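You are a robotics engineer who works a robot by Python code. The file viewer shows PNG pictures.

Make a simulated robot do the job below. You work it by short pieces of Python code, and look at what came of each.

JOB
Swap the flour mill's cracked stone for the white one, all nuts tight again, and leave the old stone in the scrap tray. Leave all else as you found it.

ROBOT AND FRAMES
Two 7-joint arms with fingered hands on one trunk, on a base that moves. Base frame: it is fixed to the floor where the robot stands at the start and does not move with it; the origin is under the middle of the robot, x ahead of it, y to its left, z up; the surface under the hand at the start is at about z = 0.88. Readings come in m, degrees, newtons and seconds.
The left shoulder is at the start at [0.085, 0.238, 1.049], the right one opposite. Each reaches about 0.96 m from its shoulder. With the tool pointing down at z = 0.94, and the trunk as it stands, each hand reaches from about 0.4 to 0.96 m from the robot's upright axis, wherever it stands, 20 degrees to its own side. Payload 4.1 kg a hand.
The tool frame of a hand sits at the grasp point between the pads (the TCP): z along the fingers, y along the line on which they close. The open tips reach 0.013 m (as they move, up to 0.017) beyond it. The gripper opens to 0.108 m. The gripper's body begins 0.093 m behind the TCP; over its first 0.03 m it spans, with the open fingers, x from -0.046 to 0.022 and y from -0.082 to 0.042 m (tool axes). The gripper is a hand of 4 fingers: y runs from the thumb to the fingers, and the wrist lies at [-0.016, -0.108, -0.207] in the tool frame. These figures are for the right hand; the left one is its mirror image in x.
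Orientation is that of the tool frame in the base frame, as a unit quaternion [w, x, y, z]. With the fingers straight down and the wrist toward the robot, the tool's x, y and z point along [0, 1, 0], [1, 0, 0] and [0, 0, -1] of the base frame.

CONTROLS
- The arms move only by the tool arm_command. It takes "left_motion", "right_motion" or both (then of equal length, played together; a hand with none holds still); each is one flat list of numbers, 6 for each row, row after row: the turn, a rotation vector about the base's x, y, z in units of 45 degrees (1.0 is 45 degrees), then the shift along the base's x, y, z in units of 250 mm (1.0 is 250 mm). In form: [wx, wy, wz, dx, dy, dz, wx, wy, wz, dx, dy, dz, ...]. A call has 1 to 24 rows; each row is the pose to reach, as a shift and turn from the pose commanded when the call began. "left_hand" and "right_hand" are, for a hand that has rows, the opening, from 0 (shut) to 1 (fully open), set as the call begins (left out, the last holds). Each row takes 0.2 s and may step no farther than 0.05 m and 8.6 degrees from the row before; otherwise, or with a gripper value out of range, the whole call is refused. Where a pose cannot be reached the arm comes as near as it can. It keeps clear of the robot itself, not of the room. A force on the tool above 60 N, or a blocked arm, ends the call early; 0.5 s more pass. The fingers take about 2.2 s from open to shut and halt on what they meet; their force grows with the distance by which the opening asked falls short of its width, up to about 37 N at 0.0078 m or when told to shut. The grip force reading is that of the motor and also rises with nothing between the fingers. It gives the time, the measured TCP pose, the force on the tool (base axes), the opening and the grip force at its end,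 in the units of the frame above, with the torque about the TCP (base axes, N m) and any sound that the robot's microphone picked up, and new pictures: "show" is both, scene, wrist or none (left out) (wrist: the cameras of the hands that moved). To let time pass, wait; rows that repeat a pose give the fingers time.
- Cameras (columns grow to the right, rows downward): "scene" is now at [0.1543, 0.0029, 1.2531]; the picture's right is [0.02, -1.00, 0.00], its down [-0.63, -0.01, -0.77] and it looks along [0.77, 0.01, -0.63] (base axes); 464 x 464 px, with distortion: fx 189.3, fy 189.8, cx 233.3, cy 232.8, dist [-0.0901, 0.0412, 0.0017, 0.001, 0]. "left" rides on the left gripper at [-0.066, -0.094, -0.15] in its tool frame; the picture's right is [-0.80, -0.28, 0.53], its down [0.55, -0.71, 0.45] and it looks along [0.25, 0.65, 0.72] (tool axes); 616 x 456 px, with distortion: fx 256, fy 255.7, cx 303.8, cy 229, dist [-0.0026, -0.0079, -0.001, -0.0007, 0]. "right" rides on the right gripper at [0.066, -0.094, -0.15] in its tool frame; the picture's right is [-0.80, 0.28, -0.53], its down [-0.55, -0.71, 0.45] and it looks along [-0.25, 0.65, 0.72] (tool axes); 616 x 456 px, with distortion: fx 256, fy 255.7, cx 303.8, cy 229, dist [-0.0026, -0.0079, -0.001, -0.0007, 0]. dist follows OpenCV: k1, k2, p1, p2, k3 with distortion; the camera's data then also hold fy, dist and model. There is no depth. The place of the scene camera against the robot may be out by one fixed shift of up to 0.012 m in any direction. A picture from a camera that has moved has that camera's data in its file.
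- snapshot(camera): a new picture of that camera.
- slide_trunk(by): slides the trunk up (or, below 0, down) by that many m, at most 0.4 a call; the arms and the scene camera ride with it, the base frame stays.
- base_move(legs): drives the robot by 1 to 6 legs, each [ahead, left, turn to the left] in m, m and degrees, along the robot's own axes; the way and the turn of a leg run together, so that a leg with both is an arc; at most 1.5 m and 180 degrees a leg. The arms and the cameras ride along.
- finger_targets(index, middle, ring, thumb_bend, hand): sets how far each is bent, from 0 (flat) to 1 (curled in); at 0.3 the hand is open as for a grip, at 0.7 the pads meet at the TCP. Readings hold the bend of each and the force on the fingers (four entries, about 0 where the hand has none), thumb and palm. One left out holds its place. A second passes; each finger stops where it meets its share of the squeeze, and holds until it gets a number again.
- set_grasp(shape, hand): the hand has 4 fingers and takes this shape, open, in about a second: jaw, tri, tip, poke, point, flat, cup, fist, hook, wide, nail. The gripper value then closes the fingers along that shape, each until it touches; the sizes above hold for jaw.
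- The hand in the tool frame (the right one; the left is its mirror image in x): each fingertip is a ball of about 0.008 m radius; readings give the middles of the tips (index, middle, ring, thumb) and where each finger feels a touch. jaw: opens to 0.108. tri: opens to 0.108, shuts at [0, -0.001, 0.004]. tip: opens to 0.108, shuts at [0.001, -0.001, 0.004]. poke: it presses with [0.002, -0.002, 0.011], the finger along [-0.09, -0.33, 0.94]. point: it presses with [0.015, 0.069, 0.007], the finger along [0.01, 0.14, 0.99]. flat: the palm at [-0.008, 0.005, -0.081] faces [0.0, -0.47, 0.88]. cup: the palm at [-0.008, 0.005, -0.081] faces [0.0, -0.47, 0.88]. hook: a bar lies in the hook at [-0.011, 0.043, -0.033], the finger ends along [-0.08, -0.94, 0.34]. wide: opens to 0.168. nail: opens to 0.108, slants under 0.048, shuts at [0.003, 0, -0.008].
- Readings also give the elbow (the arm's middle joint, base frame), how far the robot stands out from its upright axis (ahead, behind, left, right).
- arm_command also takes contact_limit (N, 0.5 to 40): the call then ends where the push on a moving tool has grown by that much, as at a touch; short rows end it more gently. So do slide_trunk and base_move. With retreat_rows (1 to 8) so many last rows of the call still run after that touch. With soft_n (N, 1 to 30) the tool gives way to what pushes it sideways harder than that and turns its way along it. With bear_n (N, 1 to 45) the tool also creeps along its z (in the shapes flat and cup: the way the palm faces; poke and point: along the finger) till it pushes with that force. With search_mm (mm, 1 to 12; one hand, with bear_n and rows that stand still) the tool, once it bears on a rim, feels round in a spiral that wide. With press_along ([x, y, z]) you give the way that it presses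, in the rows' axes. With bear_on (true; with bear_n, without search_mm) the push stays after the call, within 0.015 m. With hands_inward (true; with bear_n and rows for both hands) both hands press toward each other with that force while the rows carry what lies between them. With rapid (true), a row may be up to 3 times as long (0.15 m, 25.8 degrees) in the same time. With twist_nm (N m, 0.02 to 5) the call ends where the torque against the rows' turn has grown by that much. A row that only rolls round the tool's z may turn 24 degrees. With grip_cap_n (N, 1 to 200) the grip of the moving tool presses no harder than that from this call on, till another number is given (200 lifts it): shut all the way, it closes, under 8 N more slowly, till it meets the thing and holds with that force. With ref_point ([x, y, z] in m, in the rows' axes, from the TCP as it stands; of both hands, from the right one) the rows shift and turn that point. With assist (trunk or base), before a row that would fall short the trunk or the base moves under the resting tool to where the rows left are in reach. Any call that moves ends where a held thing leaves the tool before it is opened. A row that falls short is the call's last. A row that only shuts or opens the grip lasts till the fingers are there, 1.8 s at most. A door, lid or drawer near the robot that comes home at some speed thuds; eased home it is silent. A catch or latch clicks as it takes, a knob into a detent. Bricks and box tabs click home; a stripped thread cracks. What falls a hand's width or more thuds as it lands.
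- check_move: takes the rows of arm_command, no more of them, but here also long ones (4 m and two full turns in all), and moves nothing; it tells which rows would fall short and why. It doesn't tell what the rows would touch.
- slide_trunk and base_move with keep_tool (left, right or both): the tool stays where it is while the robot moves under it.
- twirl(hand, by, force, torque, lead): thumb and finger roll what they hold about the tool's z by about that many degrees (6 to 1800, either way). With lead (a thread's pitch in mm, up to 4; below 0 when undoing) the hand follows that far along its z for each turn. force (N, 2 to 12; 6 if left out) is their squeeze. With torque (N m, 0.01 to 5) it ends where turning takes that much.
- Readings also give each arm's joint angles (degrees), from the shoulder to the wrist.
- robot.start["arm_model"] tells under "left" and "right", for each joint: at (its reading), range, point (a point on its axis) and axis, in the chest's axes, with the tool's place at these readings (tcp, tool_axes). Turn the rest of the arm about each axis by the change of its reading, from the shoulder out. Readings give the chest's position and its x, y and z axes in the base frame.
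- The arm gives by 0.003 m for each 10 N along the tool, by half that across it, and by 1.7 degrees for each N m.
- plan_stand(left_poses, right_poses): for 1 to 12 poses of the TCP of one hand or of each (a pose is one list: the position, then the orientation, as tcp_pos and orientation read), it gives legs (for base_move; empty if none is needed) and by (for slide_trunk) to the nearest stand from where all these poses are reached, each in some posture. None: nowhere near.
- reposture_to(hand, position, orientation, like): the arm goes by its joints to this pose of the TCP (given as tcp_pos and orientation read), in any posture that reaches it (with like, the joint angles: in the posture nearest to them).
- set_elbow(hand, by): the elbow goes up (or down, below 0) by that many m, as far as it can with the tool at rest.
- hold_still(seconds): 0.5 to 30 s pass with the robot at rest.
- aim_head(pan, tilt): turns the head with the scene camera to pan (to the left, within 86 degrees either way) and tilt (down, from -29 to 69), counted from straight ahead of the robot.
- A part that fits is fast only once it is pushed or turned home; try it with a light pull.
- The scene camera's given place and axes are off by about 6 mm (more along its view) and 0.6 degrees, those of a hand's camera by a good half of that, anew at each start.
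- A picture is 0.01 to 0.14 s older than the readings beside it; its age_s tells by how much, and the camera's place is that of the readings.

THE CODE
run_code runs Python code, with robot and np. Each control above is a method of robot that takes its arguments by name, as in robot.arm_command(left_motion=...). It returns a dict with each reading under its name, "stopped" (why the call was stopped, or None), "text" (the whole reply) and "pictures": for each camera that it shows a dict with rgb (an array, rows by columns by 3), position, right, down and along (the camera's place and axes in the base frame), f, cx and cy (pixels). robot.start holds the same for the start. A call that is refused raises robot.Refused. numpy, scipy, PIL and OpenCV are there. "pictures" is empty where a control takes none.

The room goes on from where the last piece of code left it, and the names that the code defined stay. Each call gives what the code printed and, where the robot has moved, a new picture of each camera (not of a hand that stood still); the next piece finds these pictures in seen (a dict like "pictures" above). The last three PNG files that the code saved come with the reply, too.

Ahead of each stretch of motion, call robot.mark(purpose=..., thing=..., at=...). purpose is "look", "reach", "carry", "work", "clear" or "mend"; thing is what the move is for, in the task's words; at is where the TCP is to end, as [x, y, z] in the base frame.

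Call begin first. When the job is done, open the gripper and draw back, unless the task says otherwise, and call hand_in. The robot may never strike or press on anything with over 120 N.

Request:
begin()

```text
The code runs in /workdir/runs/start0.
clock: 0.0
left_tcp_pos: [0.5385, 0.4288, 1.0718]
left_orientation: [0.0, 0.707, 0.707, -0.002]
left_contact_force: [0.6, -0.7, -0.3]
left_torque: [0.0, -0.03, 0.01]
left_finger_gap: 0.1075
left_gripper_force: 0.1
left_shape: jaw
left_bend: [0.3, 0.3, 0.3, 0.3]
left_finger forces: [0.1, 0.0, 0.0, 0.0, 0.1, 0.0]
left_fingertips: [[-0.009, 0.0607, 0.0039], [0.0104, 0.0619, 0.0045], [0.0285, 0.0613, 0.0001], [0.0069, -0.0603, 0.0018]]
left_joint angles: [41.8, 87.6, -2.9, 122.5, 85.2, -93.6, 44.1]
left_elbow: [0.1951, 0.6052, 1.0835]
right_tcp_pos: [0.6689, -0.1413, 1.0876]
right_orientation: [-0.001, 0.707, 0.707, -0.001]
right_contact_force: [0.3, 0.3, -0.9]
right_torque: [0.01, 0.0, 0.0]
right_finger_gap: 0.1077
right_gripper_force: 0.0
right_shape: jaw
right_bend: [0.3, 0.3, 0.3, 0.3]
right_finger forces: [0.0, 0.1, 0.1, 0.0, 0.1, 0.0]
right_fingertips: [[0.009, 0.061, 0.004], [-0.0101, 0.0614, 0.0046], [-0.0281, 0.062, -0.0001], [-0.0071, -0.0612, 0.0022]]
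right_joint angles: [93.1, 54.6, -50.1, 85.7, -108.1, 94.6, -132.6]
right_elbow: [0.4075, -0.4263, 1.1627]
trunk travel left (down, up): [-0.55, 0.39]
robot x, y, heading: [0.0014, -0.0019, -0.0]
stands out: [0.751, 0.289, 0.681, 0.505]
chest position: [0.0022, 0.0019, 1.0437]
chest axes: [[1.0, 0.0, -0.0039], [0.0, 1.0, -0.001], [0.0039, 0.001, 1.0]]
head pan, tilt: [0.9, 39.1]
at 0 s; pictures: scene, right, left
```

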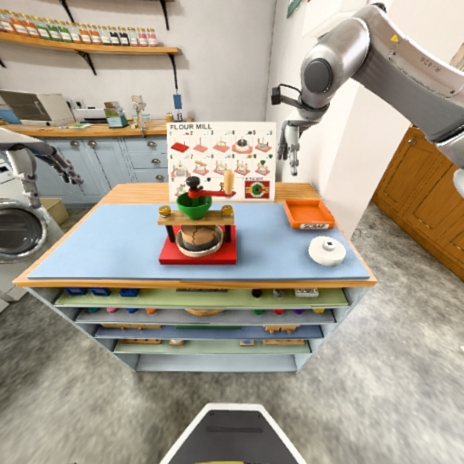

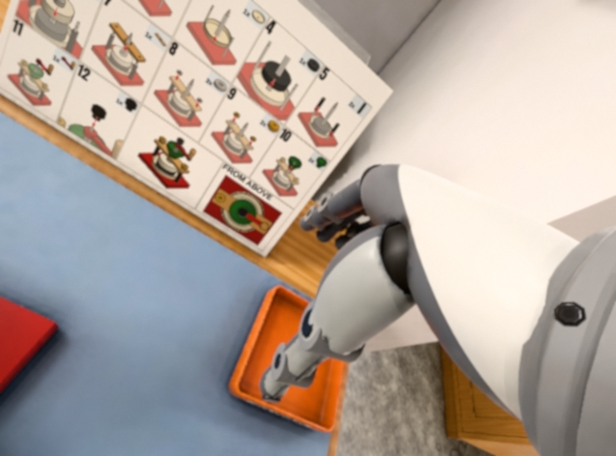

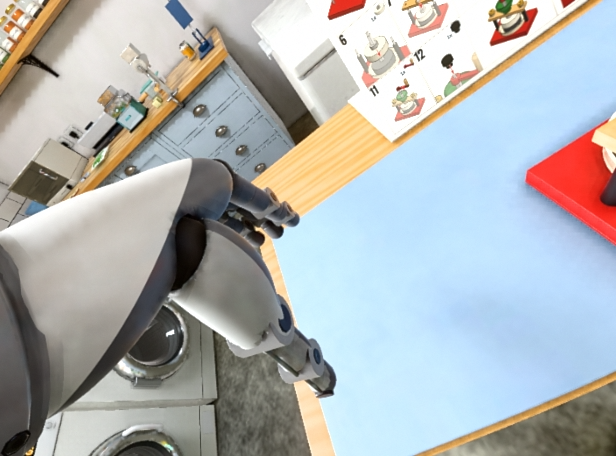

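```python
from PIL import Image
import cv2, json
S=robot.start
print(S.keys())
P=S['pictures']
for k,v in P.items():
    print(k,{a:(b if a!='rgb' else b.shape) for a,b in v.items()})
def crop(p,box,scale,name):
    im=Image.fromarray(p['rgb']).crop(box)
    im=im.resize((int(im.width*scale),int(im.height*scale)),Image.LANCZOS)
    im.save(name)
crop(P['scene'],(145,110,365,280),5,'a.png')
crop(P['right'],(0,0,400,270),3,'b.png')
print(S['arm_model'])
```

```text
dict_keys(['stopped', 'text', 'clock', 'left_tcp_pos', 'left_orientation', 'left_contact_force', 'left_torque', 'left_finger_gap', 'left_gripper_force', 'left_shape', 'left_bend', 'left_finger forces', 'left_fingertips', 'left_joint angles', 'left_elbow', 'right_tcp_pos', 'right_orientation', 'right_contact_force', 'right_torque', 'right_finger_gap', 'right_gripper_force', 'right_shape', 'right_bend', 'right_finger forces', 'right_fingertips', 'right_joint angles', 'right_elbow', 'trunk travel left (down, up)', 'robot x, y, heading', 'stands out', 'chest position', 'chest axes', 'head pan, tilt', 'pictures', 'arm_model'])
scene {'position': array([0.1543, 0.0029, 1.2531]), 'right': array([ 0.0159, -0.9999,  0.001 ]), 'down': array([-0.6337, -0.0108, -0.7735]), 'along': array([ 0.7734,  0.0117, -0.6338]), 'f': 189.3, 'cx': 233.3, 'cy': 232.8, 'fy': 189.8, 'dist': array([-0.0901,  0.0412,  0.0017,  0.001 ,  0.    ]), 'model': 'radial', 'age_s': 0.052, 'rgb': (464, 464, 3)}
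right {'position': array([ 0.5755, -0.0759,  1.2379]), 'right': array([ 0.2836, -0.7974,  0.5326]), 'down': array([-0.706 , -0.5495, -0.4468]), 'along': array([ 0.649 , -0.2493, -0.7188]), 'f': 256.0, 'cx': 303.8, 'cy': 229.0, 'fy': 255.7, 'dist': array([-0.0026, -0.0079, -0.001 , -0.0007,  0.    ]), 'model': 'radial', 'age_s': 0.025, 'rgb': (456, 616, 3)}
left {'position': array([0.4465, 0.3639, 1.2224]), 'right': array([-0.284 , -0.7986, -0.5307]), 'down': array([-0.7067,  0.5484, -0.4471]), 'along': array([ 0.6481,  0.248 , -0.72  ]), 'f': 256.0, 'cx': 303.8, 'cy': 229.0, 'fy': 255.7, 'dist': array([-0.0026, -0.0079, -0.001 , -0.0007,  0.    ]), 'model': 'radial', 'age_s': 0.024, 'rgb': (456, 616, 3)}
{'left': {'at': [41.79, 87.6, -2.87, 122.51, 85.22, -93.55, 44.07], 'range': [[-66.0, 170.0], [-23.0, 147.0], [-147.0, 147.0], [2.0, 144.0], [-164.0, 164.0], [-115.0, 115.0], [-172.0, 172.0]], 'point': [[0.066, 0.1646, 0.0007], [0.0804, 0.2365, 0.0061], [0.1061, 0.3484, 0.0109], [0.1903, 0.603, 0.0409], [0.2656, 0.5521, 0.1033], [0.4212, 0.443, 0.2395], [0.4546, 0.4431, 0.1957]], 'axis': [[0.0012, -0.955, -0.2965], [0.7431, -0.1976, 0.6393], [-0.2233, -0.9739, -0.0415], [0.5928, -0.1019, -0.7989], [-0.5326, 0.6945, -0.4837], [-0.5526, -0.7182, -0.4228], [-0.6068, -0.001, 0.7948]], 'slides': [False, False, False, False, False, False, False], 'tcp': [0.5307, 0.4271, 0.0332], 'tool_axes': [[-0.0002, 1.0, 0.0011], [1.0, 0.0002, 0.0063], [0.0063, 0.0011, -1.0]]}, 'right': {'at': [93.07, 54.6, -50.06, 85.75, -108.12, 94.62, -132.56], 'range': [[-66.0, 170.0], [-23.0, 147.0], [-147.0, 147.0], [2.0, 144.0], [-164.0, 164.0], [-115.0, 115.0], [-172.0, 172.0]], 'point': [[0.066, -0.1667, 0.0004], [0.0876, -0.2336, 0.0223], [0.1786, -0.2988, 0.0479], [0.4045, -0.4265, 0.122], [0.4798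, -0.3687, 0.178], [0.5508, -0.1599, 0.2554], [0.5842, -0.1598, 0.2117]], 'axis': [[-0.0011, -0.9556, 0.2945], [0.0573, -0.2941, -0.9541], [0.7923, -0.5681, 0.2227], [-0.4339, -0.2679, 0.8602], [0.4865, 0.7339, 0.474], [-0.5858, 0.6766, -0.4462], [0.607, 0.0013, -0.7947]], 'slides': [False, False, False, False, False, False, False], 'tcp': [0.6604, -0.1434, 0.0491], 'tool_axes': [[-0.0005, 1.0, 0.0012], [1.0, 0.0005, 0.0064], [0.0064, 0.0012, -1.0]]}}
at 0 s; pictures: a.png, b.png
```

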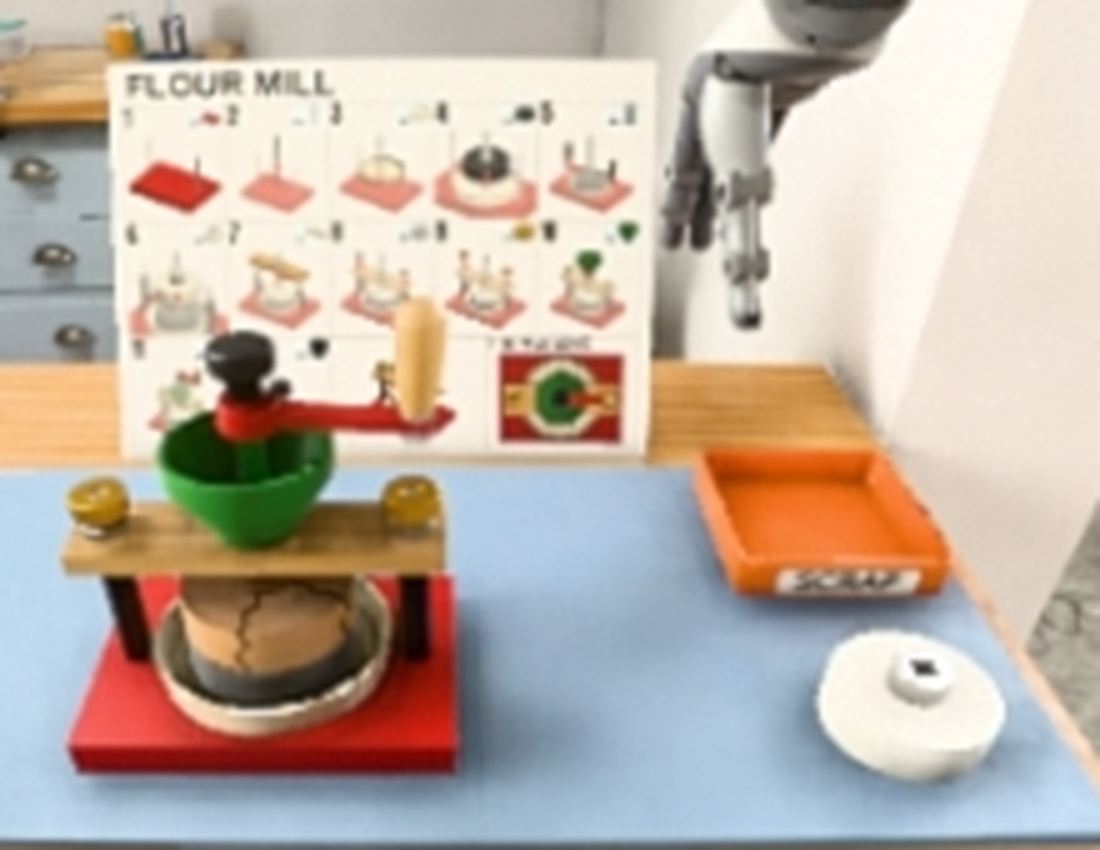

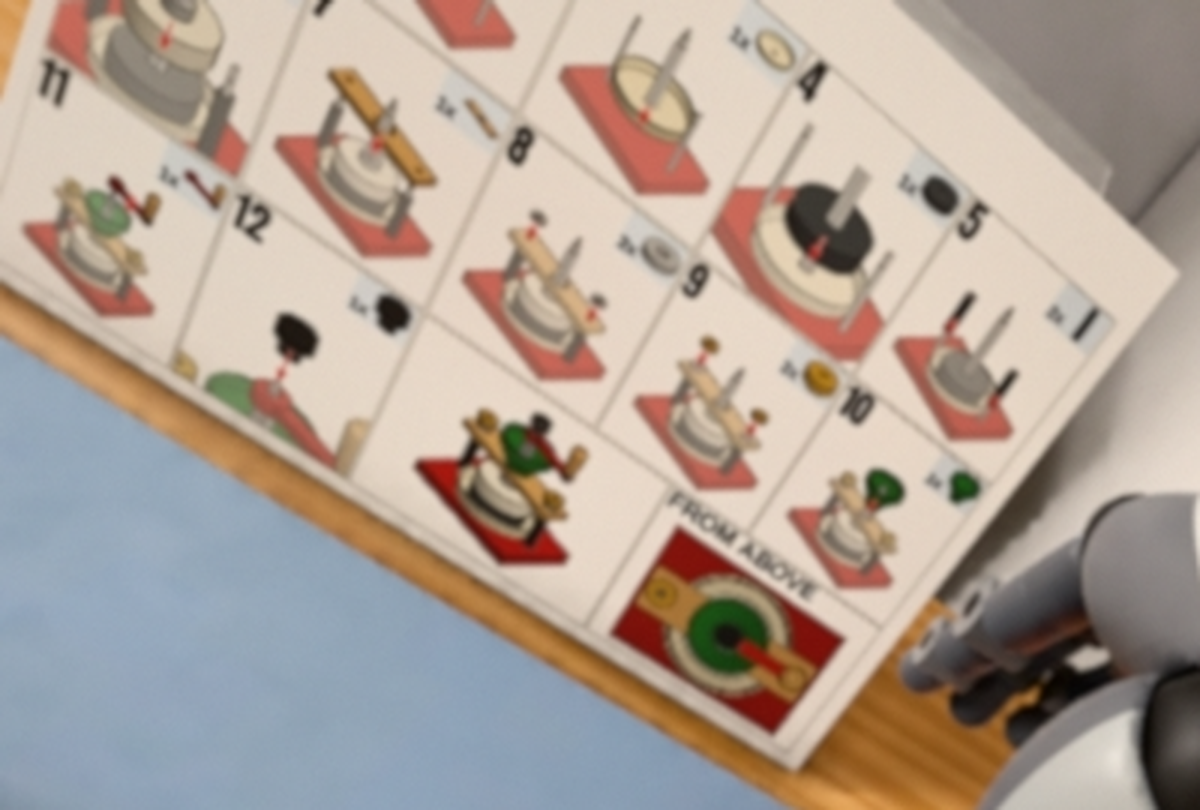

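```python
from scipy.spatial.transform import Rotation as Rot
np.set_printoptions(precision=4,suppress=True,linewidth=160)
def Kof(p): return np.array([[p['f'],0,p['cx']],[0,p.get('fy',p['f']),p['cy']],[0,0,1.]])
def Rc(p): return np.array([p['right'],p['down'],p['along']]).T
def ray(p,u,v):
    x=cv2.undistortPointsIter(np.array([[[u,v]]],float),Kof(p),np.array(p['dist'],float),None,None,(cv2.TERM_CRITERIA_COUNT|cv2.TERM_CRITERIA_EPS,100,1e-10))[0,0]
    d=Rc(p)@np.array([x[0],x[1],1.]); return d/np.linalg.norm(d)
def onz(p,u,v,z):
    d=ray(p,u,v); o=np.array(p['position']); return o+d*(z-o[2])/d[2]
def onax(p,u,v,ax,val):
    d=ray(p,u,v); o=np.array(p['position']); return o+d*(val-o[ax])/d[ax]
def proj(p,X):
    X=np.atleast_2d(np.array(X,float))
    c=(X-np.array(p['position']))@Rc(p)
    uv,_=cv2.projectPoints(c,np.zeros(3),np.zeros(3),Kof(p),np.array(p['dist'],float))
    return uv[:,0,:]
def tri(obs):
    A=np.zeros((3,3));b=np.zeros(3)
    for p,u,v in obs:
        d=ray(p,u,v);M=np.eye(3)-np.outer(d,d);A+=M;b+=M@np.array(p['position'])
    X=np.linalg.solve(A,b)
    return X,[np.round(proj(p,X)[0]-[u,v],1) for p,u,v in obs]
from PIL import ImageDraw
def zoom(p,box,scale,name,step=10,pts=None,gamma=1.0):
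    a=p['rgb']
    if gamma!=1: a=(255*(a/255.)**gamma).astype(np.uint8)
    im=Image.fromarray(a).crop(box)
    im=im.resize((int(im.width*scale),int(im.height*scale)),Image.BICUBIC)
    d=ImageDraw.Draw(im)
    if step:
        for u in range((box[0]//step+1)*step,box[2],step):
            x=(u-box[0]+.5)*scale; d.line([x,0,x,8],fill=(255,0,255)); d.text((x+2,8),str(u),fill=(255,0,255))
        for v in range((box[1]//step+1)*step,box[3],step):
            y=(v-box[1]+.5)*scale; d.line([0,y,8,y],fill=(255,0,255)); d.text((10,y-5),str(v),fill=(255,0,255))
    if pts is not None and len(pts):
        for u,v in proj(p,pts):
            x=(u-box[0]+.5)*scale;y=(v-box[1]+.5)*scale
            d.ellipse([x-1.5,y-1.5,x+1.5,y+1.5],fill=(0,255,255))
    im.save(name)
def virt(p,center,ex,ey,w,h,res,name=None):
    # picture of the plane through center spanned by ex (right), ey (down)
    us=(np.arange(int(w/res))-w/res/2)*res; vs=(np.arange(int(h/res))-h/res/2)*res
    U,V=np.meshgrid(us,vs)
    X=np.array(center)+U[...,None]*np.array(ex)+V[...,None]*np.array(ey)
    uv=proj(p,X.reshape(-1,3)).reshape(U.shape+(2,)).astype(np.float32)
    im=cv2.remap(p['rgb'],uv[...,0],uv[...,1],cv2.INTER_CUBIC)
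    if name: Image.fromarray(im).save(name)
    return im
P0=P
zoom(P['scene'],(150,165,250,275),10,'a.png')
zoom(P['left'],(300,0,616,260),4,'b.png',20)
# base corners
print(tri([(P['scene'],235.6,225.3),(P['right'],57,324)]))
for u,v in [(159,263.5),(236,263.5),(27,278),(370,278),(327,262),(311,228),(333,228)]:
    print(u,v,onz(P['scene'],u,v,0.88))
print(tri([(P['scene'],274.3,201.5),(P['right'],265,256)]))
print(tri([(P['scene'],169.5,201.5),(P['left'],390,141)]))
```

```text
(array([0.6004, 0.0004, 0.9152]), [array([0.8, 0.3]), array([-2.5, -1.9])])
159 263.5 [0.4794 0.2033 0.88  ]
236 263.5 [0.4841 0.0008 0.88  ]
27 278 [0.4244 0.5241 0.88  ]
370 278 [ 0.4393 -0.3326  0.88  ]
327 262 [ 0.4917 -0.2419  0.88  ]
311 228 [ 0.6388 -0.2428  0.88  ]
333 228 [ 0.6405 -0.3173  0.88  ]
(array([ 0.7973, -0.1499,  0.885 ]), [array([ 1., -0.]), array([-1.8, -1.4])])
(array([0.8116, 0.2682, 0.8767]), [array([ 0.3, -0.7]), array([0.3, 1.7])])
at 0 s; pictures: a.png, b.png
```

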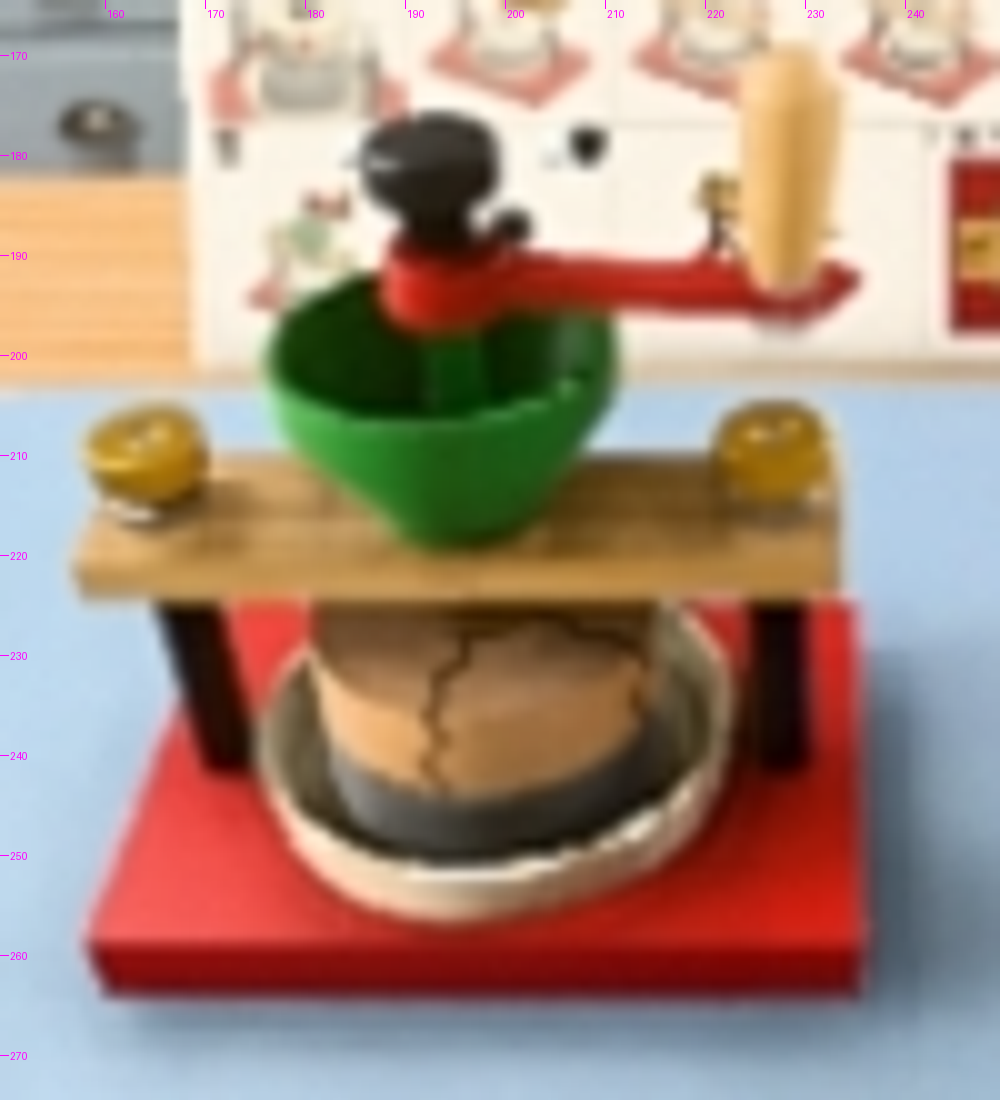

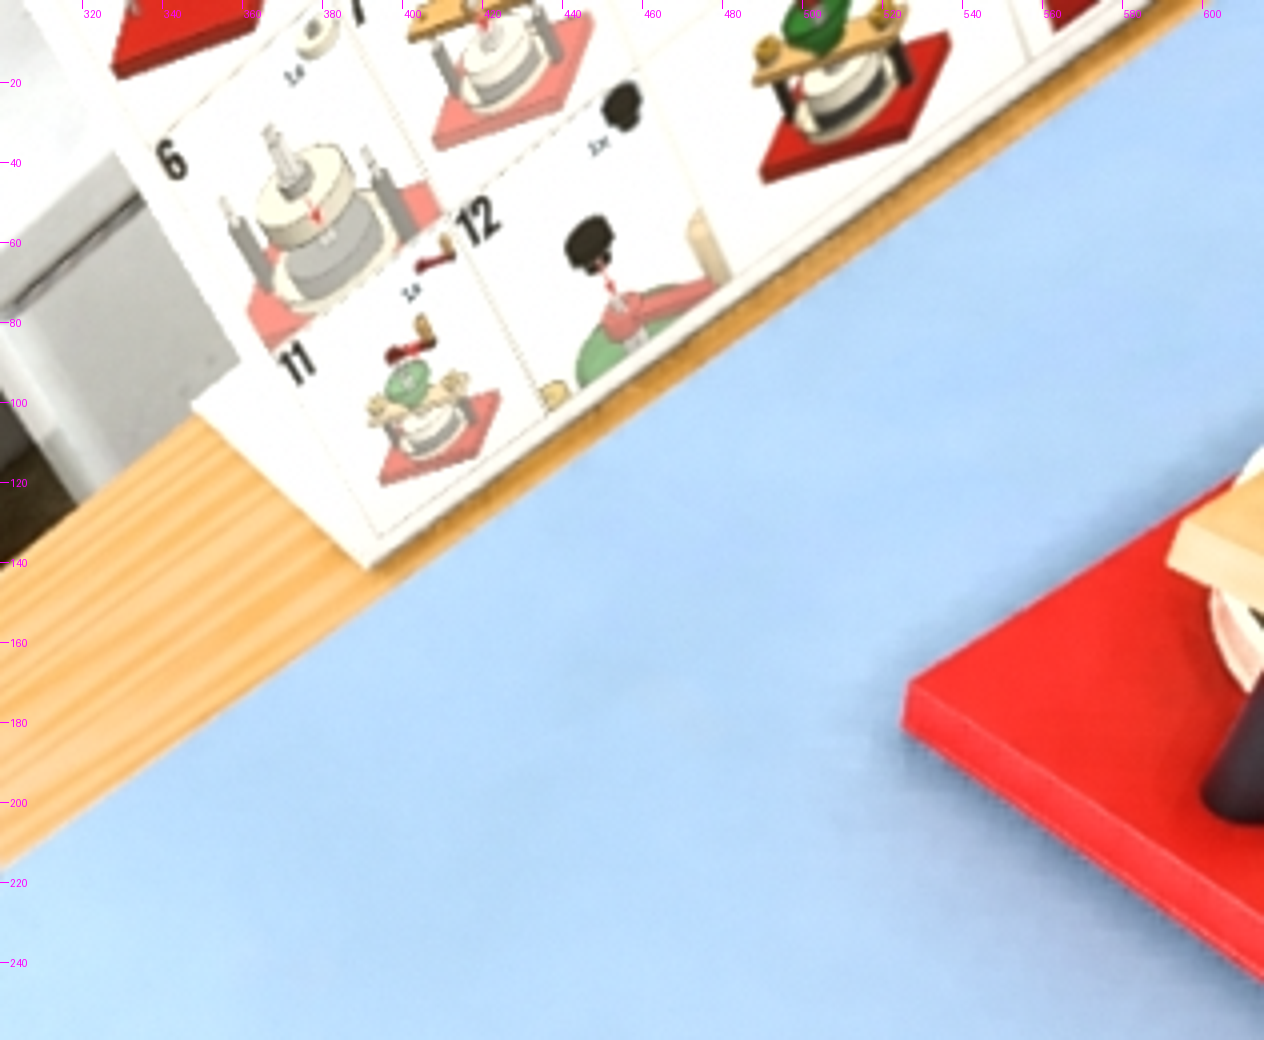

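```python
tl=tri([(P['scene'],276.3,122),(P['right'],392.5,92)]);print(tl)
c=np.array([0.805,0.06,0.88]);up=tl[0]-np.array([0.7973,-0.1499,0.885]);up[1]=0;L=np.linalg.norm(up);up/=L;print(up,L)
ex=np.array([-0.02,-1,0]);ex/=np.linalg.norm(ex)
virt(P['right'],c+up*L/2,ex,-up,0.46,0.34,0.00035,'a.png')
virt(P['left'],c+up*L/2,ex,-up,0.46,0.34,0.00035,'b.png')
sc=P['scene']
print('left base corner top',onz(P['left'],426.5+100,170,0.896),onz(P['left'],525.5,181,0.88))
print('right base corner',onz(P['right'],57,324,0.896),onz(P['right'],55,335,0.88))
for n,u,v in [('knobtop',192.5,178.5),('knob low',193,188),('crank hub',193.5,194),('hopper rim c',193.5,199),('hopper bottom',195.5,216),('nutL',164,208),('nutR',226.5,207.5),('handle top',228,171),('handle bot',228,192),('postL bot',172,240.5),('postR bot',227,240.5)]:
    print(n,onax(sc,u,v,0,0.55),onax(sc,u,v,0,0.54))
zoom(P['scene'],(275,190,365,280),11,'c.png')
```

```text
(array([ 0.9517, -0.1494,  1.1392]), [array([ 1. , -0.1]), array([-2.4, -1.7])])
[0.5193 0.     0.8546] 0.2974210755947005
left base corner top [0.6162 0.1889 0.896 ] [0.6126 0.1917 0.88  ]
right base corner [0.6014 0.0021 0.896 ] [0.5937 0.0001 0.88  ]
knobtop [0.55   0.0997 1.0831] [0.54   0.0972 1.0874]
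knob low [0.55   0.1014 1.06  ] [0.54   0.099  1.0649]
crank hub [0.55   0.1022 1.0447] [0.54   0.0997 1.05  ]
hopper rim c [0.55   0.1039 1.0314] [0.54   0.1013 1.037 ]
hopper bottom [0.55   0.105  0.9826] [0.54   0.1025 0.9894]
nutL [0.55   0.1816 1.0062] [0.54   0.1771 1.0124]
nutR [0.55   0.0256 1.0083] [0.54   0.025  1.0145]
handle top [0.55   0.0205 1.1003] [0.54   0.0201 1.1041]
handle bot [0.55   0.0213 1.0502] [0.54   0.0208 1.0553]
postL bot [0.55   0.1833 0.8983] [0.54   0.1787 0.9072]
postR bot [0.55   0.0265 0.9008] [0.54   0.0259 0.9097]
at 0 s; pictures: a.png, b.png, c.png
```

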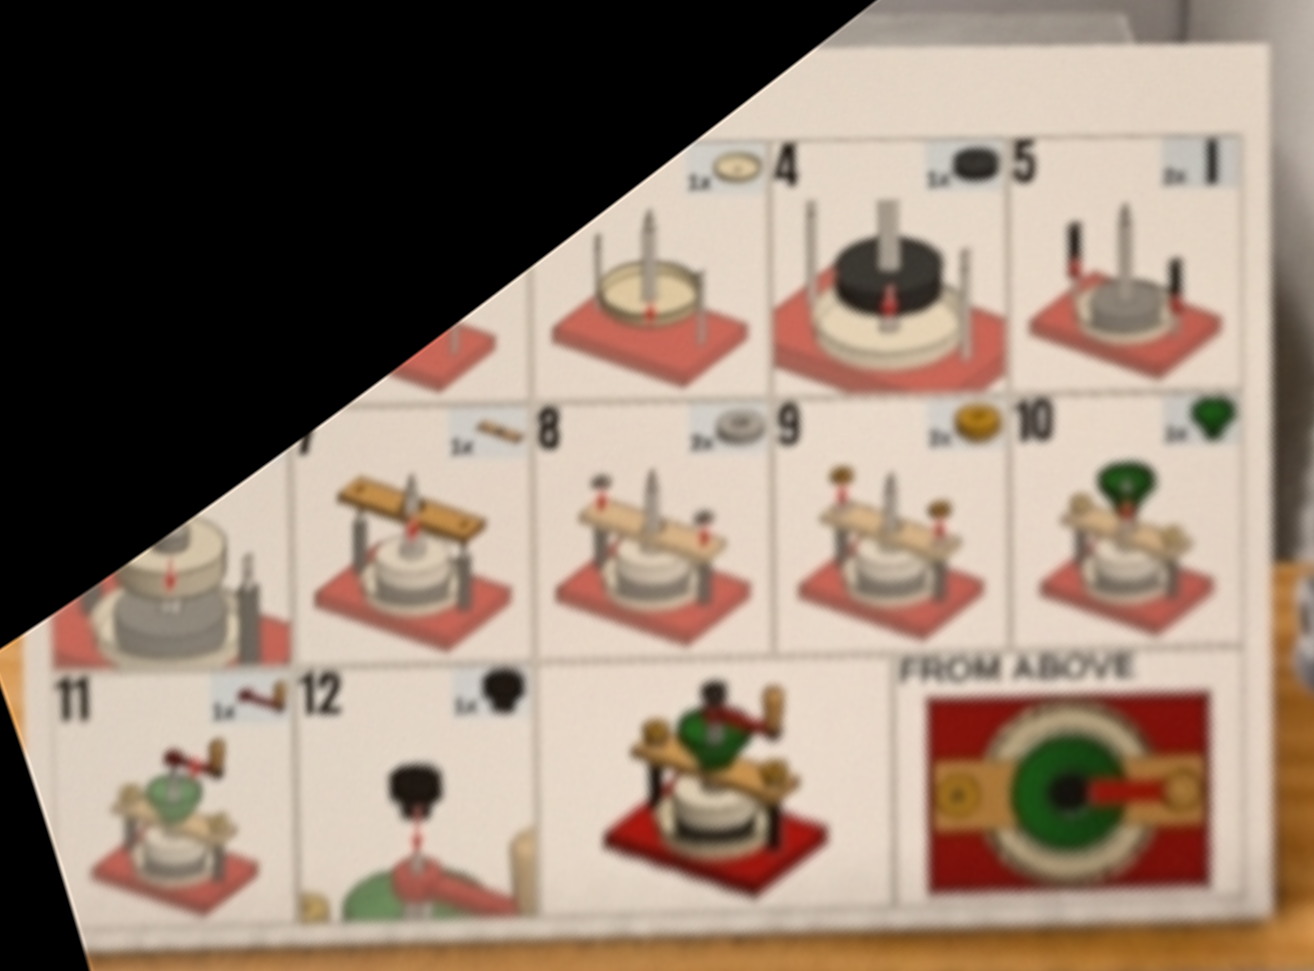

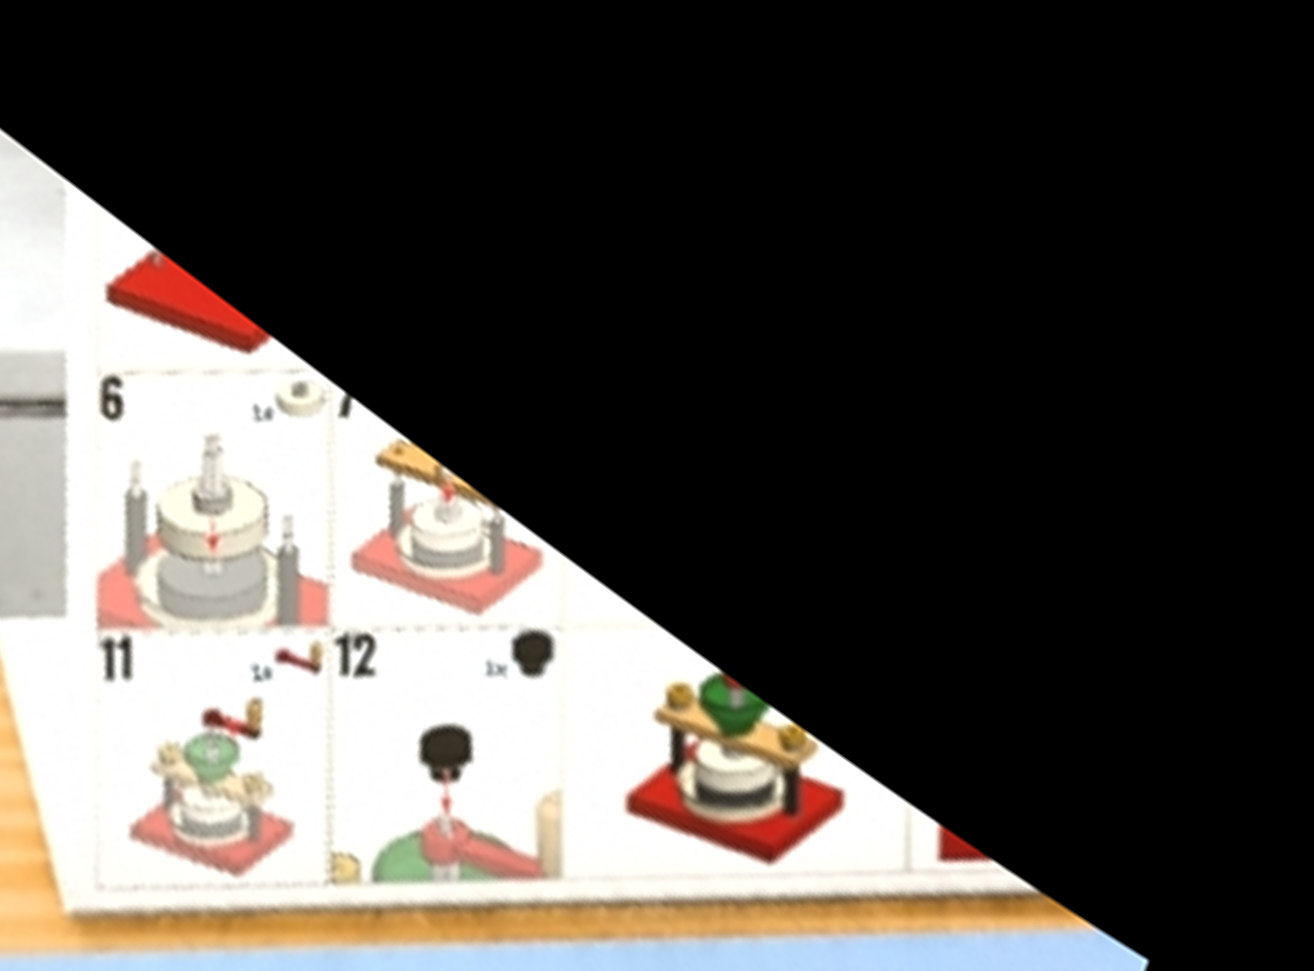

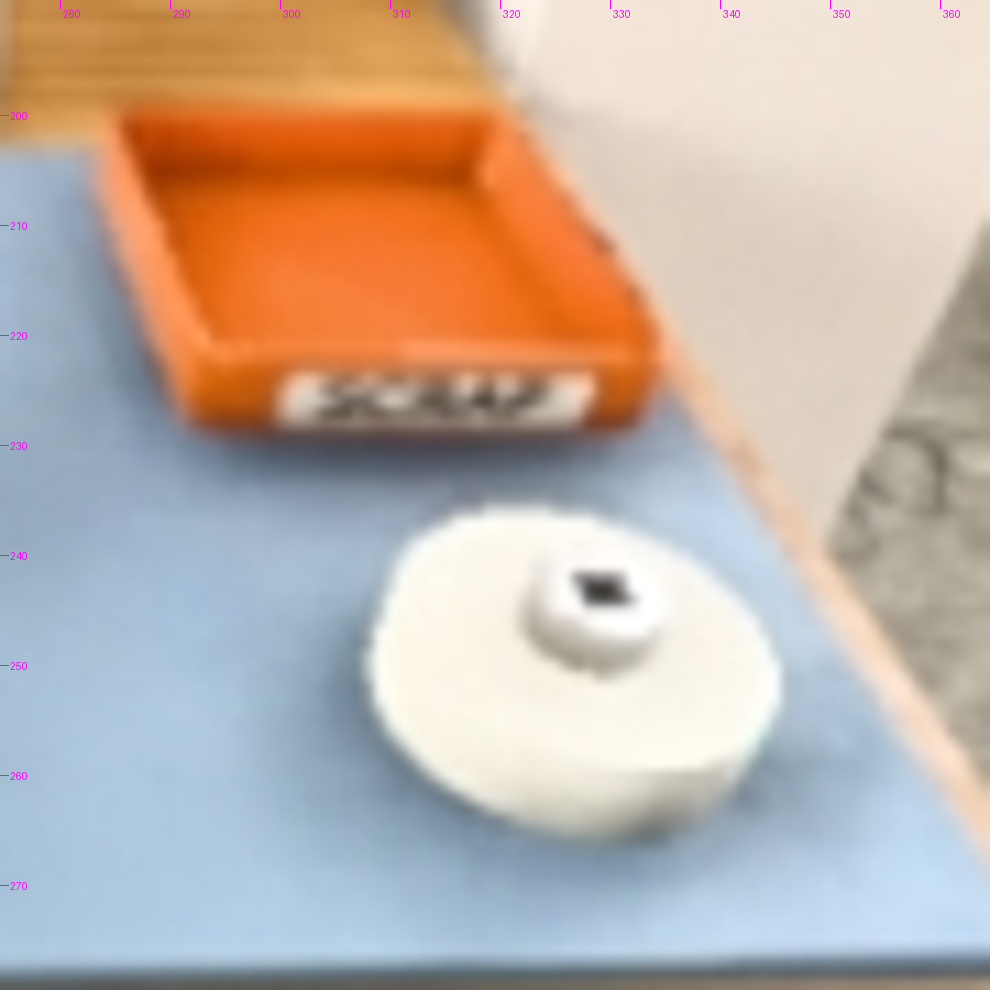

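```python
from scipy.optimize import least_squares
AM=S['arm_model']
def q2R(q): return Rot.from_quat([q[1],q[2],q[3],q[0]])
def R2q(R):
    q=R.as_quat(); return [float(q[3]),float(q[0]),float(q[1]),float(q[2])]
R0=Rot.from_matrix(np.array([[0,1,0],[1,0,0],[0,0,-1.]]).T)
def Rz(a): return Rot.from_euler('z',a,degrees=True)
def Rx(a): return Rot.from_euler('x',a,degrees=True)
def Ry(a): return Rot.from_euler('y',a,degrees=True)
def down(yaw): return Rz(yaw)*R0
def fk(h,q,chest):
    m=AM[h]; R=np.eye(3); t=np.zeros(3); pts=[]
    for i in range(7):
        p=np.array(m['point'][i]);a=np.array(m['axis'][i]);a=a/np.linalg.norm(a)
        pts.append(R@p+t+chest)
        Ri=Rot.from_rotvec(a*np.radians(q[i]-m['at'][i])).as_matrix()
        t=R@(p-Ri@p)+t; R=R@Ri
    return R@np.array(m['tcp'])+t+chest, Rot.from_matrix(R@np.array(m['tool_axes']).T), np.array(pts)
def ik(h,p,R,q0,chest,w=0.0005):
    rg=np.array(AM[h]['range']); q0=np.clip(q0,rg[:,0]+.1,rg[:,1]-.1)
    def f(q):
        a,b,_=fk(h,q,chest)
        return np.r_[(a-p)*100,(b*R.inv()).as_rotvec()*20,w*(q-q0)]
    r=least_squares(f,q0,bounds=(rg[:,0],rg[:,1]))
    return r.x,np.linalg.norm(r.fun[:6])
ch=np.array(S['chest position'])
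for dz in [0,0.15,0.25]:
  print('trunk',dz)
  for h,p,yaws in [('left',[0.543,0.099,1.08],[0,-30,-60,-90]),('left',[0.543,0.176,1.0],[0,-45,-90]),('left',[0.55,0.33,0.89],[0,-45,-90]),('right',[0.543,0.099,1.08],[0,30,60,90]),('right',[0.543,0.022,1.0],[0,45,90]),('right',[0.55,-0.1,0.89],[0,45,90])]:
    for y in yaws:
        q,e=ik(h,np.array(p),down(y),np.array(AM[h]['at']),ch+[0,0,dz])
        print(h,p,y,np.round(q),round(e,2),np.round(fk(h,q,ch+[0,0,dz])[2][3],2))
```

```text
trunk 0
left [0.543, 0.099, 1.08] 0 [  85.   49.  -40.  129.   76. -115.   87.] 0.0 [0.43 0.41 1.11]
left [0.543, 0.099, 1.08] -30 [  77.   50.  -30.  127.   80. -103.   55.] 0.0 [0.42 0.43 1.07]
left [0.543, 0.099, 1.08] -60 [ 73.  49. -23. 120.  93. -96.  24.] 0.0 [0.42 0.44 1.05]
left [0.543, 0.099, 1.08] -90 [  73.   42.  -17.  109.  106. -103.   -6.] 0.0 [0.43 0.4  1.03]
left [0.543, 0.176, 1.0] 0 [  66.   55.  -33.  137.   66. -113.   79.] 0.0 [0.38 0.48 1.02]
left [0.543, 0.176, 1.0] -45 [ 58.  59. -22. 131.  84. -91.  31.] 0.0 [0.35 0.51 1.01]
left [0.543, 0.176, 1.0] -90 [  59.   49.  -13.  114.  107. -101.  -15.] 0.0 [0.38 0.47 0.98]
left [0.55, 0.33, 0.89] 0 [ 32.  71. -20. 137.  56. -90.  59.] 0.0 [0.23 0.58 0.96]
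left [0.55, 0.33, 0.89] -45 [ 29.  70.  -9. 126.  85. -78.   5.] 0.0 [0.22 0.59 0.96]
left [0.55, 0.33, 0.89] -90 [  38.   58.   -5.  108.  106. -102.  -40.] 0.0 [0.29 0.54 0.92]
right [0.543, 0.099, 1.08] 0 [ 106.   28.  -55.   88. -110.  105. -103.] 0.0 [ 0.45 -0.24  1.2 ]
right [0.543, 0.099, 1.08] 30 [ 100.   32.  -50.   91. -104.   91. -132.] 0.0 [ 0.46 -0.28  1.17]
right [0.543, 0.099, 1.08] 60 [  93.   32.  -44.   86.  -94.   84. -166.] 0.0 [ 0.46 -0.29  1.13]
right [0.543, 0.099, 1.08] 90 [  92.   33.  -45.   92.  -90.   79. -172.] 7.74 [ 0.46 -0.3   1.12]
right [0.543, 0.022, 1.0] 0 [  94.   37.  -55.  104. -113.  103. -100.] 0.0 [ 0.46 -0.32  1.14]
right [0.543, 0.022, 1.0] 45 [  85.   43.  -48.  102. -101.   81. -149.] 0.0 [ 0.44 -0.38  1.1 ]
right [0.543, 0.022, 1.0] 90 [  88.   46.  -56.  105.  -90.   68. -172.] 8.27 [ 0.44 -0.39  1.12]
right [0.55, -0.1, 0.89] 0 [  76.   53.  -55.  118. -121.   94. -104.] 0.0 [ 0.41 -0.45  1.06]
right [0.55, -0.1, 0.89] 45 [  67.   59.  -49.  111. -102.   69. -160.] 0.0 [ 0.37 -0.49  1.03]
right [0.55, -0.1, 0.89] 90 [ 133.   44. -141.  103. -164.  -35.  -93.] 0.0 [ 0.36 -0.31  1.34]
trunk 0.15
left [0.543, 0.099, 1.08] 0 [  64.   43.  -45.  137.   52. -115.   86.] 0.0 [0.42 0.41 1.12]
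left [0.543, 0.099, 1.08] -30 [ 58.  47. -37. 136.  60. -97.  54.] 0.0 [0.39 0.45 1.11]
left [0.543, 0.099, 1.08] -60 [ 56.  49. -30. 129.  78. -86.  20.] 0.0 [0.38 0.46 1.1 ]
left [0.543, 0.099, 1.08] -90 [ 57.  43. -24. 118.  96. -93. -12.] 0.0 [0.39 0.44 1.09]
left [0.543, 0.176, 1.0] 0 [  46.   50.  -42.  140.   40. -106.   74.] 0.0 [0.34 0.48 1.05]
left [0.543, 0.176, 1.0] -45 [ 40.  56. -30. 134.  65. -80.  26.] 0.0 [0.3  0.52 1.06]
left [0.543, 0.176, 1.0] -90 [ 44.  50. -22. 119.  95. -90. -25.] 0.0 [0.33 0.49 1.05]
left [0.55, 0.33, 0.89] 0 [ 17.  60. -28. 131.  33. -79.  55.] 0.0 [0.19 0.56 1.01]
left [0.55, 0.33, 0.89] -45 [ 18.  66. -21. 123.  71. -63.  -1.] 0.0 [0.18 0.58 1.05]
left [0.55, 0.33, 0.89] -90 [ 27.  56. -15. 106.  96. -90. -52.] 0.0 [0.25 0.54 1.02]
right [0.543, 0.099, 1.08] 0 [  92.   25.  -60.   99. -122.  102.  -95.] 0.0 [ 0.47 -0.25  1.25]
right [0.543, 0.099, 1.08] 30 [  87.   31.  -57.  101. -116.   84. -125.] 0.0 [ 0.47 -0.3   1.23]
right [0.543, 0.099, 1.08] 60 [  81.   33.  -53.   96. -103.   73. -163.] 0.0 [ 0.46 -0.32  1.19]
right [0.543, 0.099, 1.08] 90 [  98.   41.  -79.  101.  -90.   47. -172.] 6.67 [ 0.45 -0.33  1.31]
right [0.543, 0.022, 1.0] 0 [  80.   33.  -61.  110. -128.   99.  -95.] 0.0 [ 0.46 -0.33  1.19]
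right [0.543, 0.022, 1.0] 45 [  73.   43.  -58.  108. -114.   70. -146.] 0.0 [ 0.44 -0.39  1.17]
right [0.543, 0.022, 1.0] 90 [ 114.   45. -116.  109.  -90.   13. -172.] 6.55 [ 0.41 -0.34  1.39]
right [0.55, -0.1, 0.89] 0 [  62.   49.  -62.  118. -139.   87. -102.] 0.0 [ 0.4  -0.45  1.12]
right [0.55, -0.1, 0.89] 45 [  58.   57.  -62.  110. -115.   54. -159.] 0.0 [ 0.36 -0.49  1.13]
right [0.55, -0.1, 0.89] 90 [ 115.   39. -138.  100. -160.  -24. -106.] 0.0 [ 0.43 -0.3   1.39]
trunk 0.25
left [0.543, 0.099, 1.08] 0 [  51.   39.  -51.  136.   34. -111.   80.] 0.0 [0.38 0.41 1.13]
left [0.543, 0.099, 1.08] -30 [ 46.  44. -43. 135.  45. -91.  50.] 0.0 [0.35 0.45 1.13]
left [0.543, 0.099, 1.08] -60 [ 46.  47. -37. 130.  66. -79.  16.] 0.0 [0.35 0.47 1.14]
left [0.543, 0.099, 1.08] -90 [ 48.  43. -31. 120.  88. -85. -19.] 0.0 [0.36 0.45 1.14]
left [0.543, 0.176, 1.0] 0 [ 34.  45. -47. 134.  24. -98.  69.] 0.0 [0.29 0.47 1.08]
left [0.543, 0.176, 1.0] -45 [ 31.  53. -37. 131.  52. -73.  21.] 0.0 [0.27 0.52 1.11]
left [0.543, 0.176, 1.0] -90 [ 36.  48. -29. 117.  87. -82. -33.] 0.0 [0.3  0.49 1.11]
left [0.55, 0.33, 0.89] 0 [ 11.  53. -32. 122.  22. -70.  51.] 0.0 [0.16 0.53 1.06]
left [0.55, 0.33, 0.89] -45 [ 14.  60. -29. 115.  63. -55.  -6.] 0.0 [0.17 0.56 1.11]
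left [0.55, 0.33, 0.89] -90 [ 24.  52. -22. 100.  90. -82. -61.] 0.0 [0.23 0.52 1.09]
right [0.543, 0.099, 1.08] 0 [  82.   22.  -64.  101. -132.   99.  -93.] 0.0 [ 0.47 -0.25  1.28]
right [0.543, 0.099, 1.08] 30 [  78.   29.  -62.  103. -126.   79. -123.] 0.0 [ 0.46 -0.3   1.27]
right [0.543, 0.099, 1.08] 60 [  73.   32.  -59.   97. -110.   65. -163.] 0.0 [ 0.46 -0.33  1.24]
right [0.543, 0.099, 1.08] 90 [ 106.   36. -104.  101.  -90.   23. -172.] 5.65 [ 0.45 -0.3   1.44]
right [0.543, 0.022, 1.0] 0 [  70.   31.  -66.  109. -140.   94.  -95.] 0.0 [ 0.45 -0.33  1.22]
right [0.543, 0.022, 1.0] 45 [  66.   41.  -64.  106. -124.   62. -145.] 0.0 [ 0.43 -0.39  1.22]
right [0.543, 0.022, 1.0] 90 [ 119.   25. -133.   96. -153.  -20. -100.] 0.0 [ 0.43 -0.21  1.49]
right [0.55, -0.1, 0.89] 0 [  53.   45.  -67.  112. -150.   80. -102.] 0.0 [ 0.38 -0.44  1.16]
right [0.55, -0.1, 0.89] 45 [  53.   53.  -69.  103. -123.   44. -158.] 0.0 [ 0.36 -0.48  1.18]
right [0.55, -0.1, 0.89] 90 [ 102.   35. -135.   92. -159.  -20. -113.] 0.0 [ 0.46 -0.3   1.4 ]
at 0 s; pictures: none, as the robot has not moved
```

```python
from scipy.spatial.transform import Slerp
LAST=dict(S)
CMD={h:(np.array(S[h+'_tcp_pos']),q2R(S[h+'_orientation'])) for h in ('left','right')}
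LOG=[]
def meas(h): return np.array(LAST[h+'_tcp_pos']),q2R(LAST[h+'_orientation'])
def sync(h): CMD[h]=meas(h)
def upd(r):
    LAST.update({k:v for k,v in r.items() if k!='pictures'}); LOG.append(r); return r
def rep(h,r=None):
    r=r or LAST
    p=np.array(r[h+'_tcp_pos']);R=q2R(r[h+'_orientation'])
    e=(R*R0.inv()).as_euler('xyz',degrees=True)
    print(h,'t',r['clock'],'p',p,'rpy',np.round(e,1),'F',r[h+'_contact_force'],'T',r[h+'_torque'],'gap',r[h+'_finger_gap'],'gf',r[h+'_gripper_force'],'ff',r[h+'_finger forces'],'stop',r['stopped'])
def path(start,wps,blend=0.03):
    # dense path through way points with rounded corners; returns positions, rotations
    Ps=[np.array(start[0],float)]+[np.array(w[0],float) for w in wps]
    Rs=[start[1]]
    for w in wps: Rs.append(w[1] if len(w)>1 and w[1] is not None else Rs[-1])
    V=np.array([np.r_[p,(R*Rs[0].inv()).as_rotvec()] for p,R in zip(Ps,Rs)])
    out=[V[0]]
    def ln(a,b): return max(np.linalg.norm((a-b)[:3]),np.linalg.norm((a-b)[3:])*0.33,1e-9)
    for i in range(1,len(V)):
        if i<len(V)-1 and blend>0:
            b=blend if len(wps[i-1])<3 else wps[i-1][2]
            l1=ln(V[i-1],V[i]);l2=ln(V[i],V[i+1])
            a=V[i]+(V[i-1]-V[i])*min(b/l1,0.5);c=V[i]+(V[i+1]-V[i])*min(b/l2,0.5)
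            s0=out[-1]
            for t in np.linspace(0,1,30)[1:]: out.append(s0+(a-s0)*t)
            for t in np.linspace(0,1,30)[1:]: out.append((1-t)**2*a+2*t*(1-t)*V[i]+t*t*c)
        else:
            s0=out[-1]
            for t in np.linspace(0,1,30)[1:]: out.append(s0+(V[i]-s0)*t)
    out=np.array(out)
    s=np.r_[0,np.cumsum([ln(a,b) for a,b in zip(out[:-1],out[1:])])]
    return out,s,(Ps[-1],Rs[-1])
def ease(n,ramp=2.0):
    t=(np.arange(n)+.5); v=np.minimum(1,np.minimum(t,n-t)/ramp); return np.cumsum(v)/v.sum()
def mkrows(start,wps,n,blend,ramp):
    out,s,end=path(start,wps,blend)
    ss=ease(n,ramp)*s[-1]
    V=np.array([np.interp(ss,s,out[:,k]) for k in range(6)]).T
    return np.c_[V[:,3:]/np.radians(45),(V[:,:3]-start[0])/0.25],end
def nrows(start,wps,step,blend,ramp):
    out,s,_=path(start,wps,blend)
    for n in range(1,25):
        if np.max(np.diff(np.r_[0,ease(n,ramp)]))*s[-1]<=step: return n
    return 24
def go(left=None,right=None,step=0.04,n=None,blend=0.03,ramp=2.0,hold=0,check=False,**kw):
    W={h:w for h,w in (('left',left),('right',right)) if w is not None}
    n=n or max(nrows(CMD[h],w,step,blend,ramp) for h,w in W.items())
    a={};ends={}
    for h,w in W.items():
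        rows,ends[h]=mkrows(CMD[h],w,n,blend,ramp)
        if hold: rows=np.vstack([rows]+[rows[-1:]]*hold)
        a[h+'_motion']=[float(x) for x in rows.ravel()]
    if check:
        r=robot.check_move(**a); print(n,'rows:',r['text'][:600]); return r
    r=upd(robot.arm_command(**a,**kw))
    for h in W:
        if r['stopped'] or 'bear_n' in kw or 'soft_n' in kw: sync(h)
        else: CMD[h]=ends[h]
        rep(h)
    return r
def extra(r):
    print('\n'.join(l for l in r['text'].split('\n') if not (l.startswith('left_') or l.startswith('right_') or l.split(':')[0] in ('clock','trunk travel left (down, up)','robot x, y, heading','stands out','chest position','chest axes','head pan, tilt'))))
def snap(c):
    r=robot.snapshot(camera=c); return r['pictures'][c]
VIEWS={}
def keep(name,cams=('left','right','scene')):
    for c in cams:
        p=snap(c)
        if c!='scene': p['tcp']=meas(c); p['tips']=np.array(LAST[c+'_fingertips'])
        VIEWS[name+c[0]]=p
for c in ('left','right','scene'):
    p=dict(P0[c])
    if c!='scene': p['tcp']=meas(c); p['tips']=np.array(LAST[c+'_fingertips'])
    VIEWS['0'+c[0]]=p
Lw=[([0.53,0.23,1.13],down(-40))];Rw=[([0.54,-0.10,1.12],down(35))]
go(Lw,Rw,check=True)
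robot.mark(purpose='reach',thing='knob nut on top of the mill, and the crank',at=[0.543,0.099,1.08])
r=go(Lw,Rw,left_hand=0.55,right_hand=0.5); extra(r)
keep('1')
```

```text
8 rows: every row is in reach
left fingertips at the last pose, as now bent (base frame): [[0.57, 0.183, 1.126], [0.583, 0.197, 1.126], [0.595, 0.211, 1.13], [0.487, 0.274, 1.128]]
right fingertips at the last pose, as now bent (base frame): [[0.583, -0.059, 1.116], [0.595, -0.074, 1.116], [0.606, -0.088, 1.12], [0.493, -0.142, 1.118]]
left t 2.9 p [0.5285 0.229  1.1294] rpy [  0.    0.1 -39.9] F [-0.5, 0.3, -0.4] T [0.03, 0.0, 0.03] gap 0.059 gf 0.1 ff [0.0, 0.0, 0.0, 0.0, 0.0, 0.0] stop None
right t 2.9 p [ 0.54   -0.1011  1.1203] rpy [-0.  -0.4 35. ] F [0.1, 1.1, -0.2] T [0.01, 0.03, 0.01] gap 0.0535 gf 0.1 ff [0.0, 0.0, 0.1, 0.1, 0.1, 0.1] stop None
left joints allow a turn about the tool's z of: [130.0, -180.0]
right joints allow a turn about the tool's z of: [350.0, -20.0]
at 3 s; pictures: scene, right, left
```

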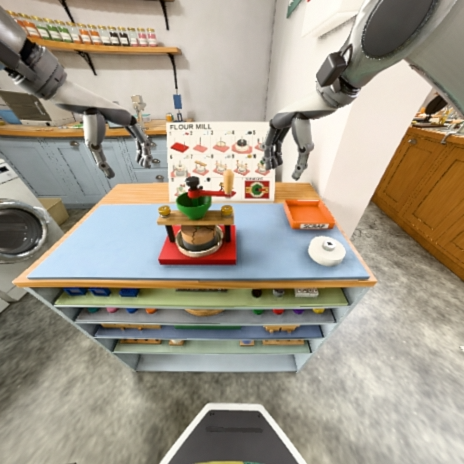

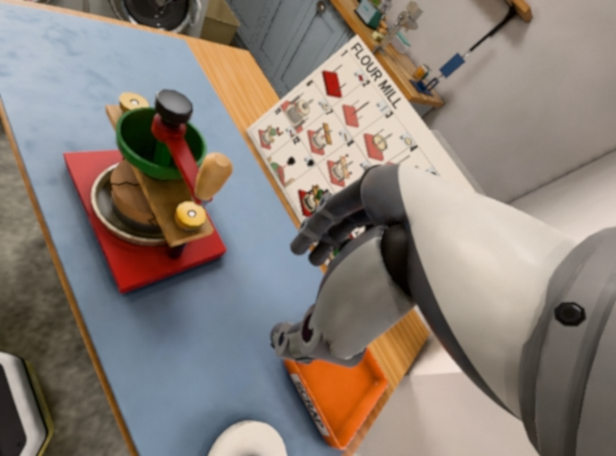

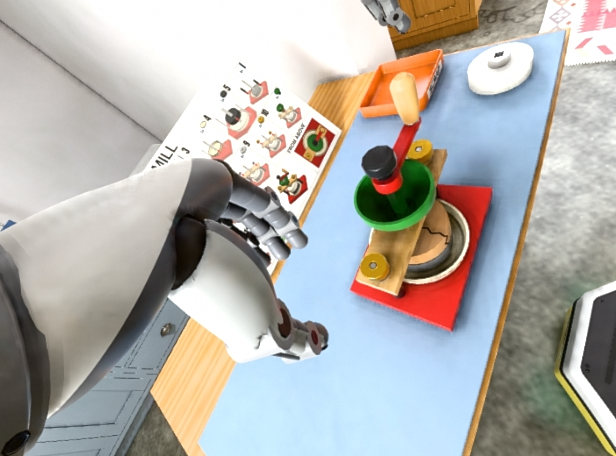

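```python
zoom(VIEWS['1l'],(340,130,500,340),6,'a.png')
zoom(VIEWS['1r'],(55,80,245,300),6,'b.png',gamma=0.7)
zoom(VIEWS['1l'],(350,20,580,140),6,'c.png',gamma=1.6)
```

```text
at 3 s; pictures: a.png, b.png, c.png
```

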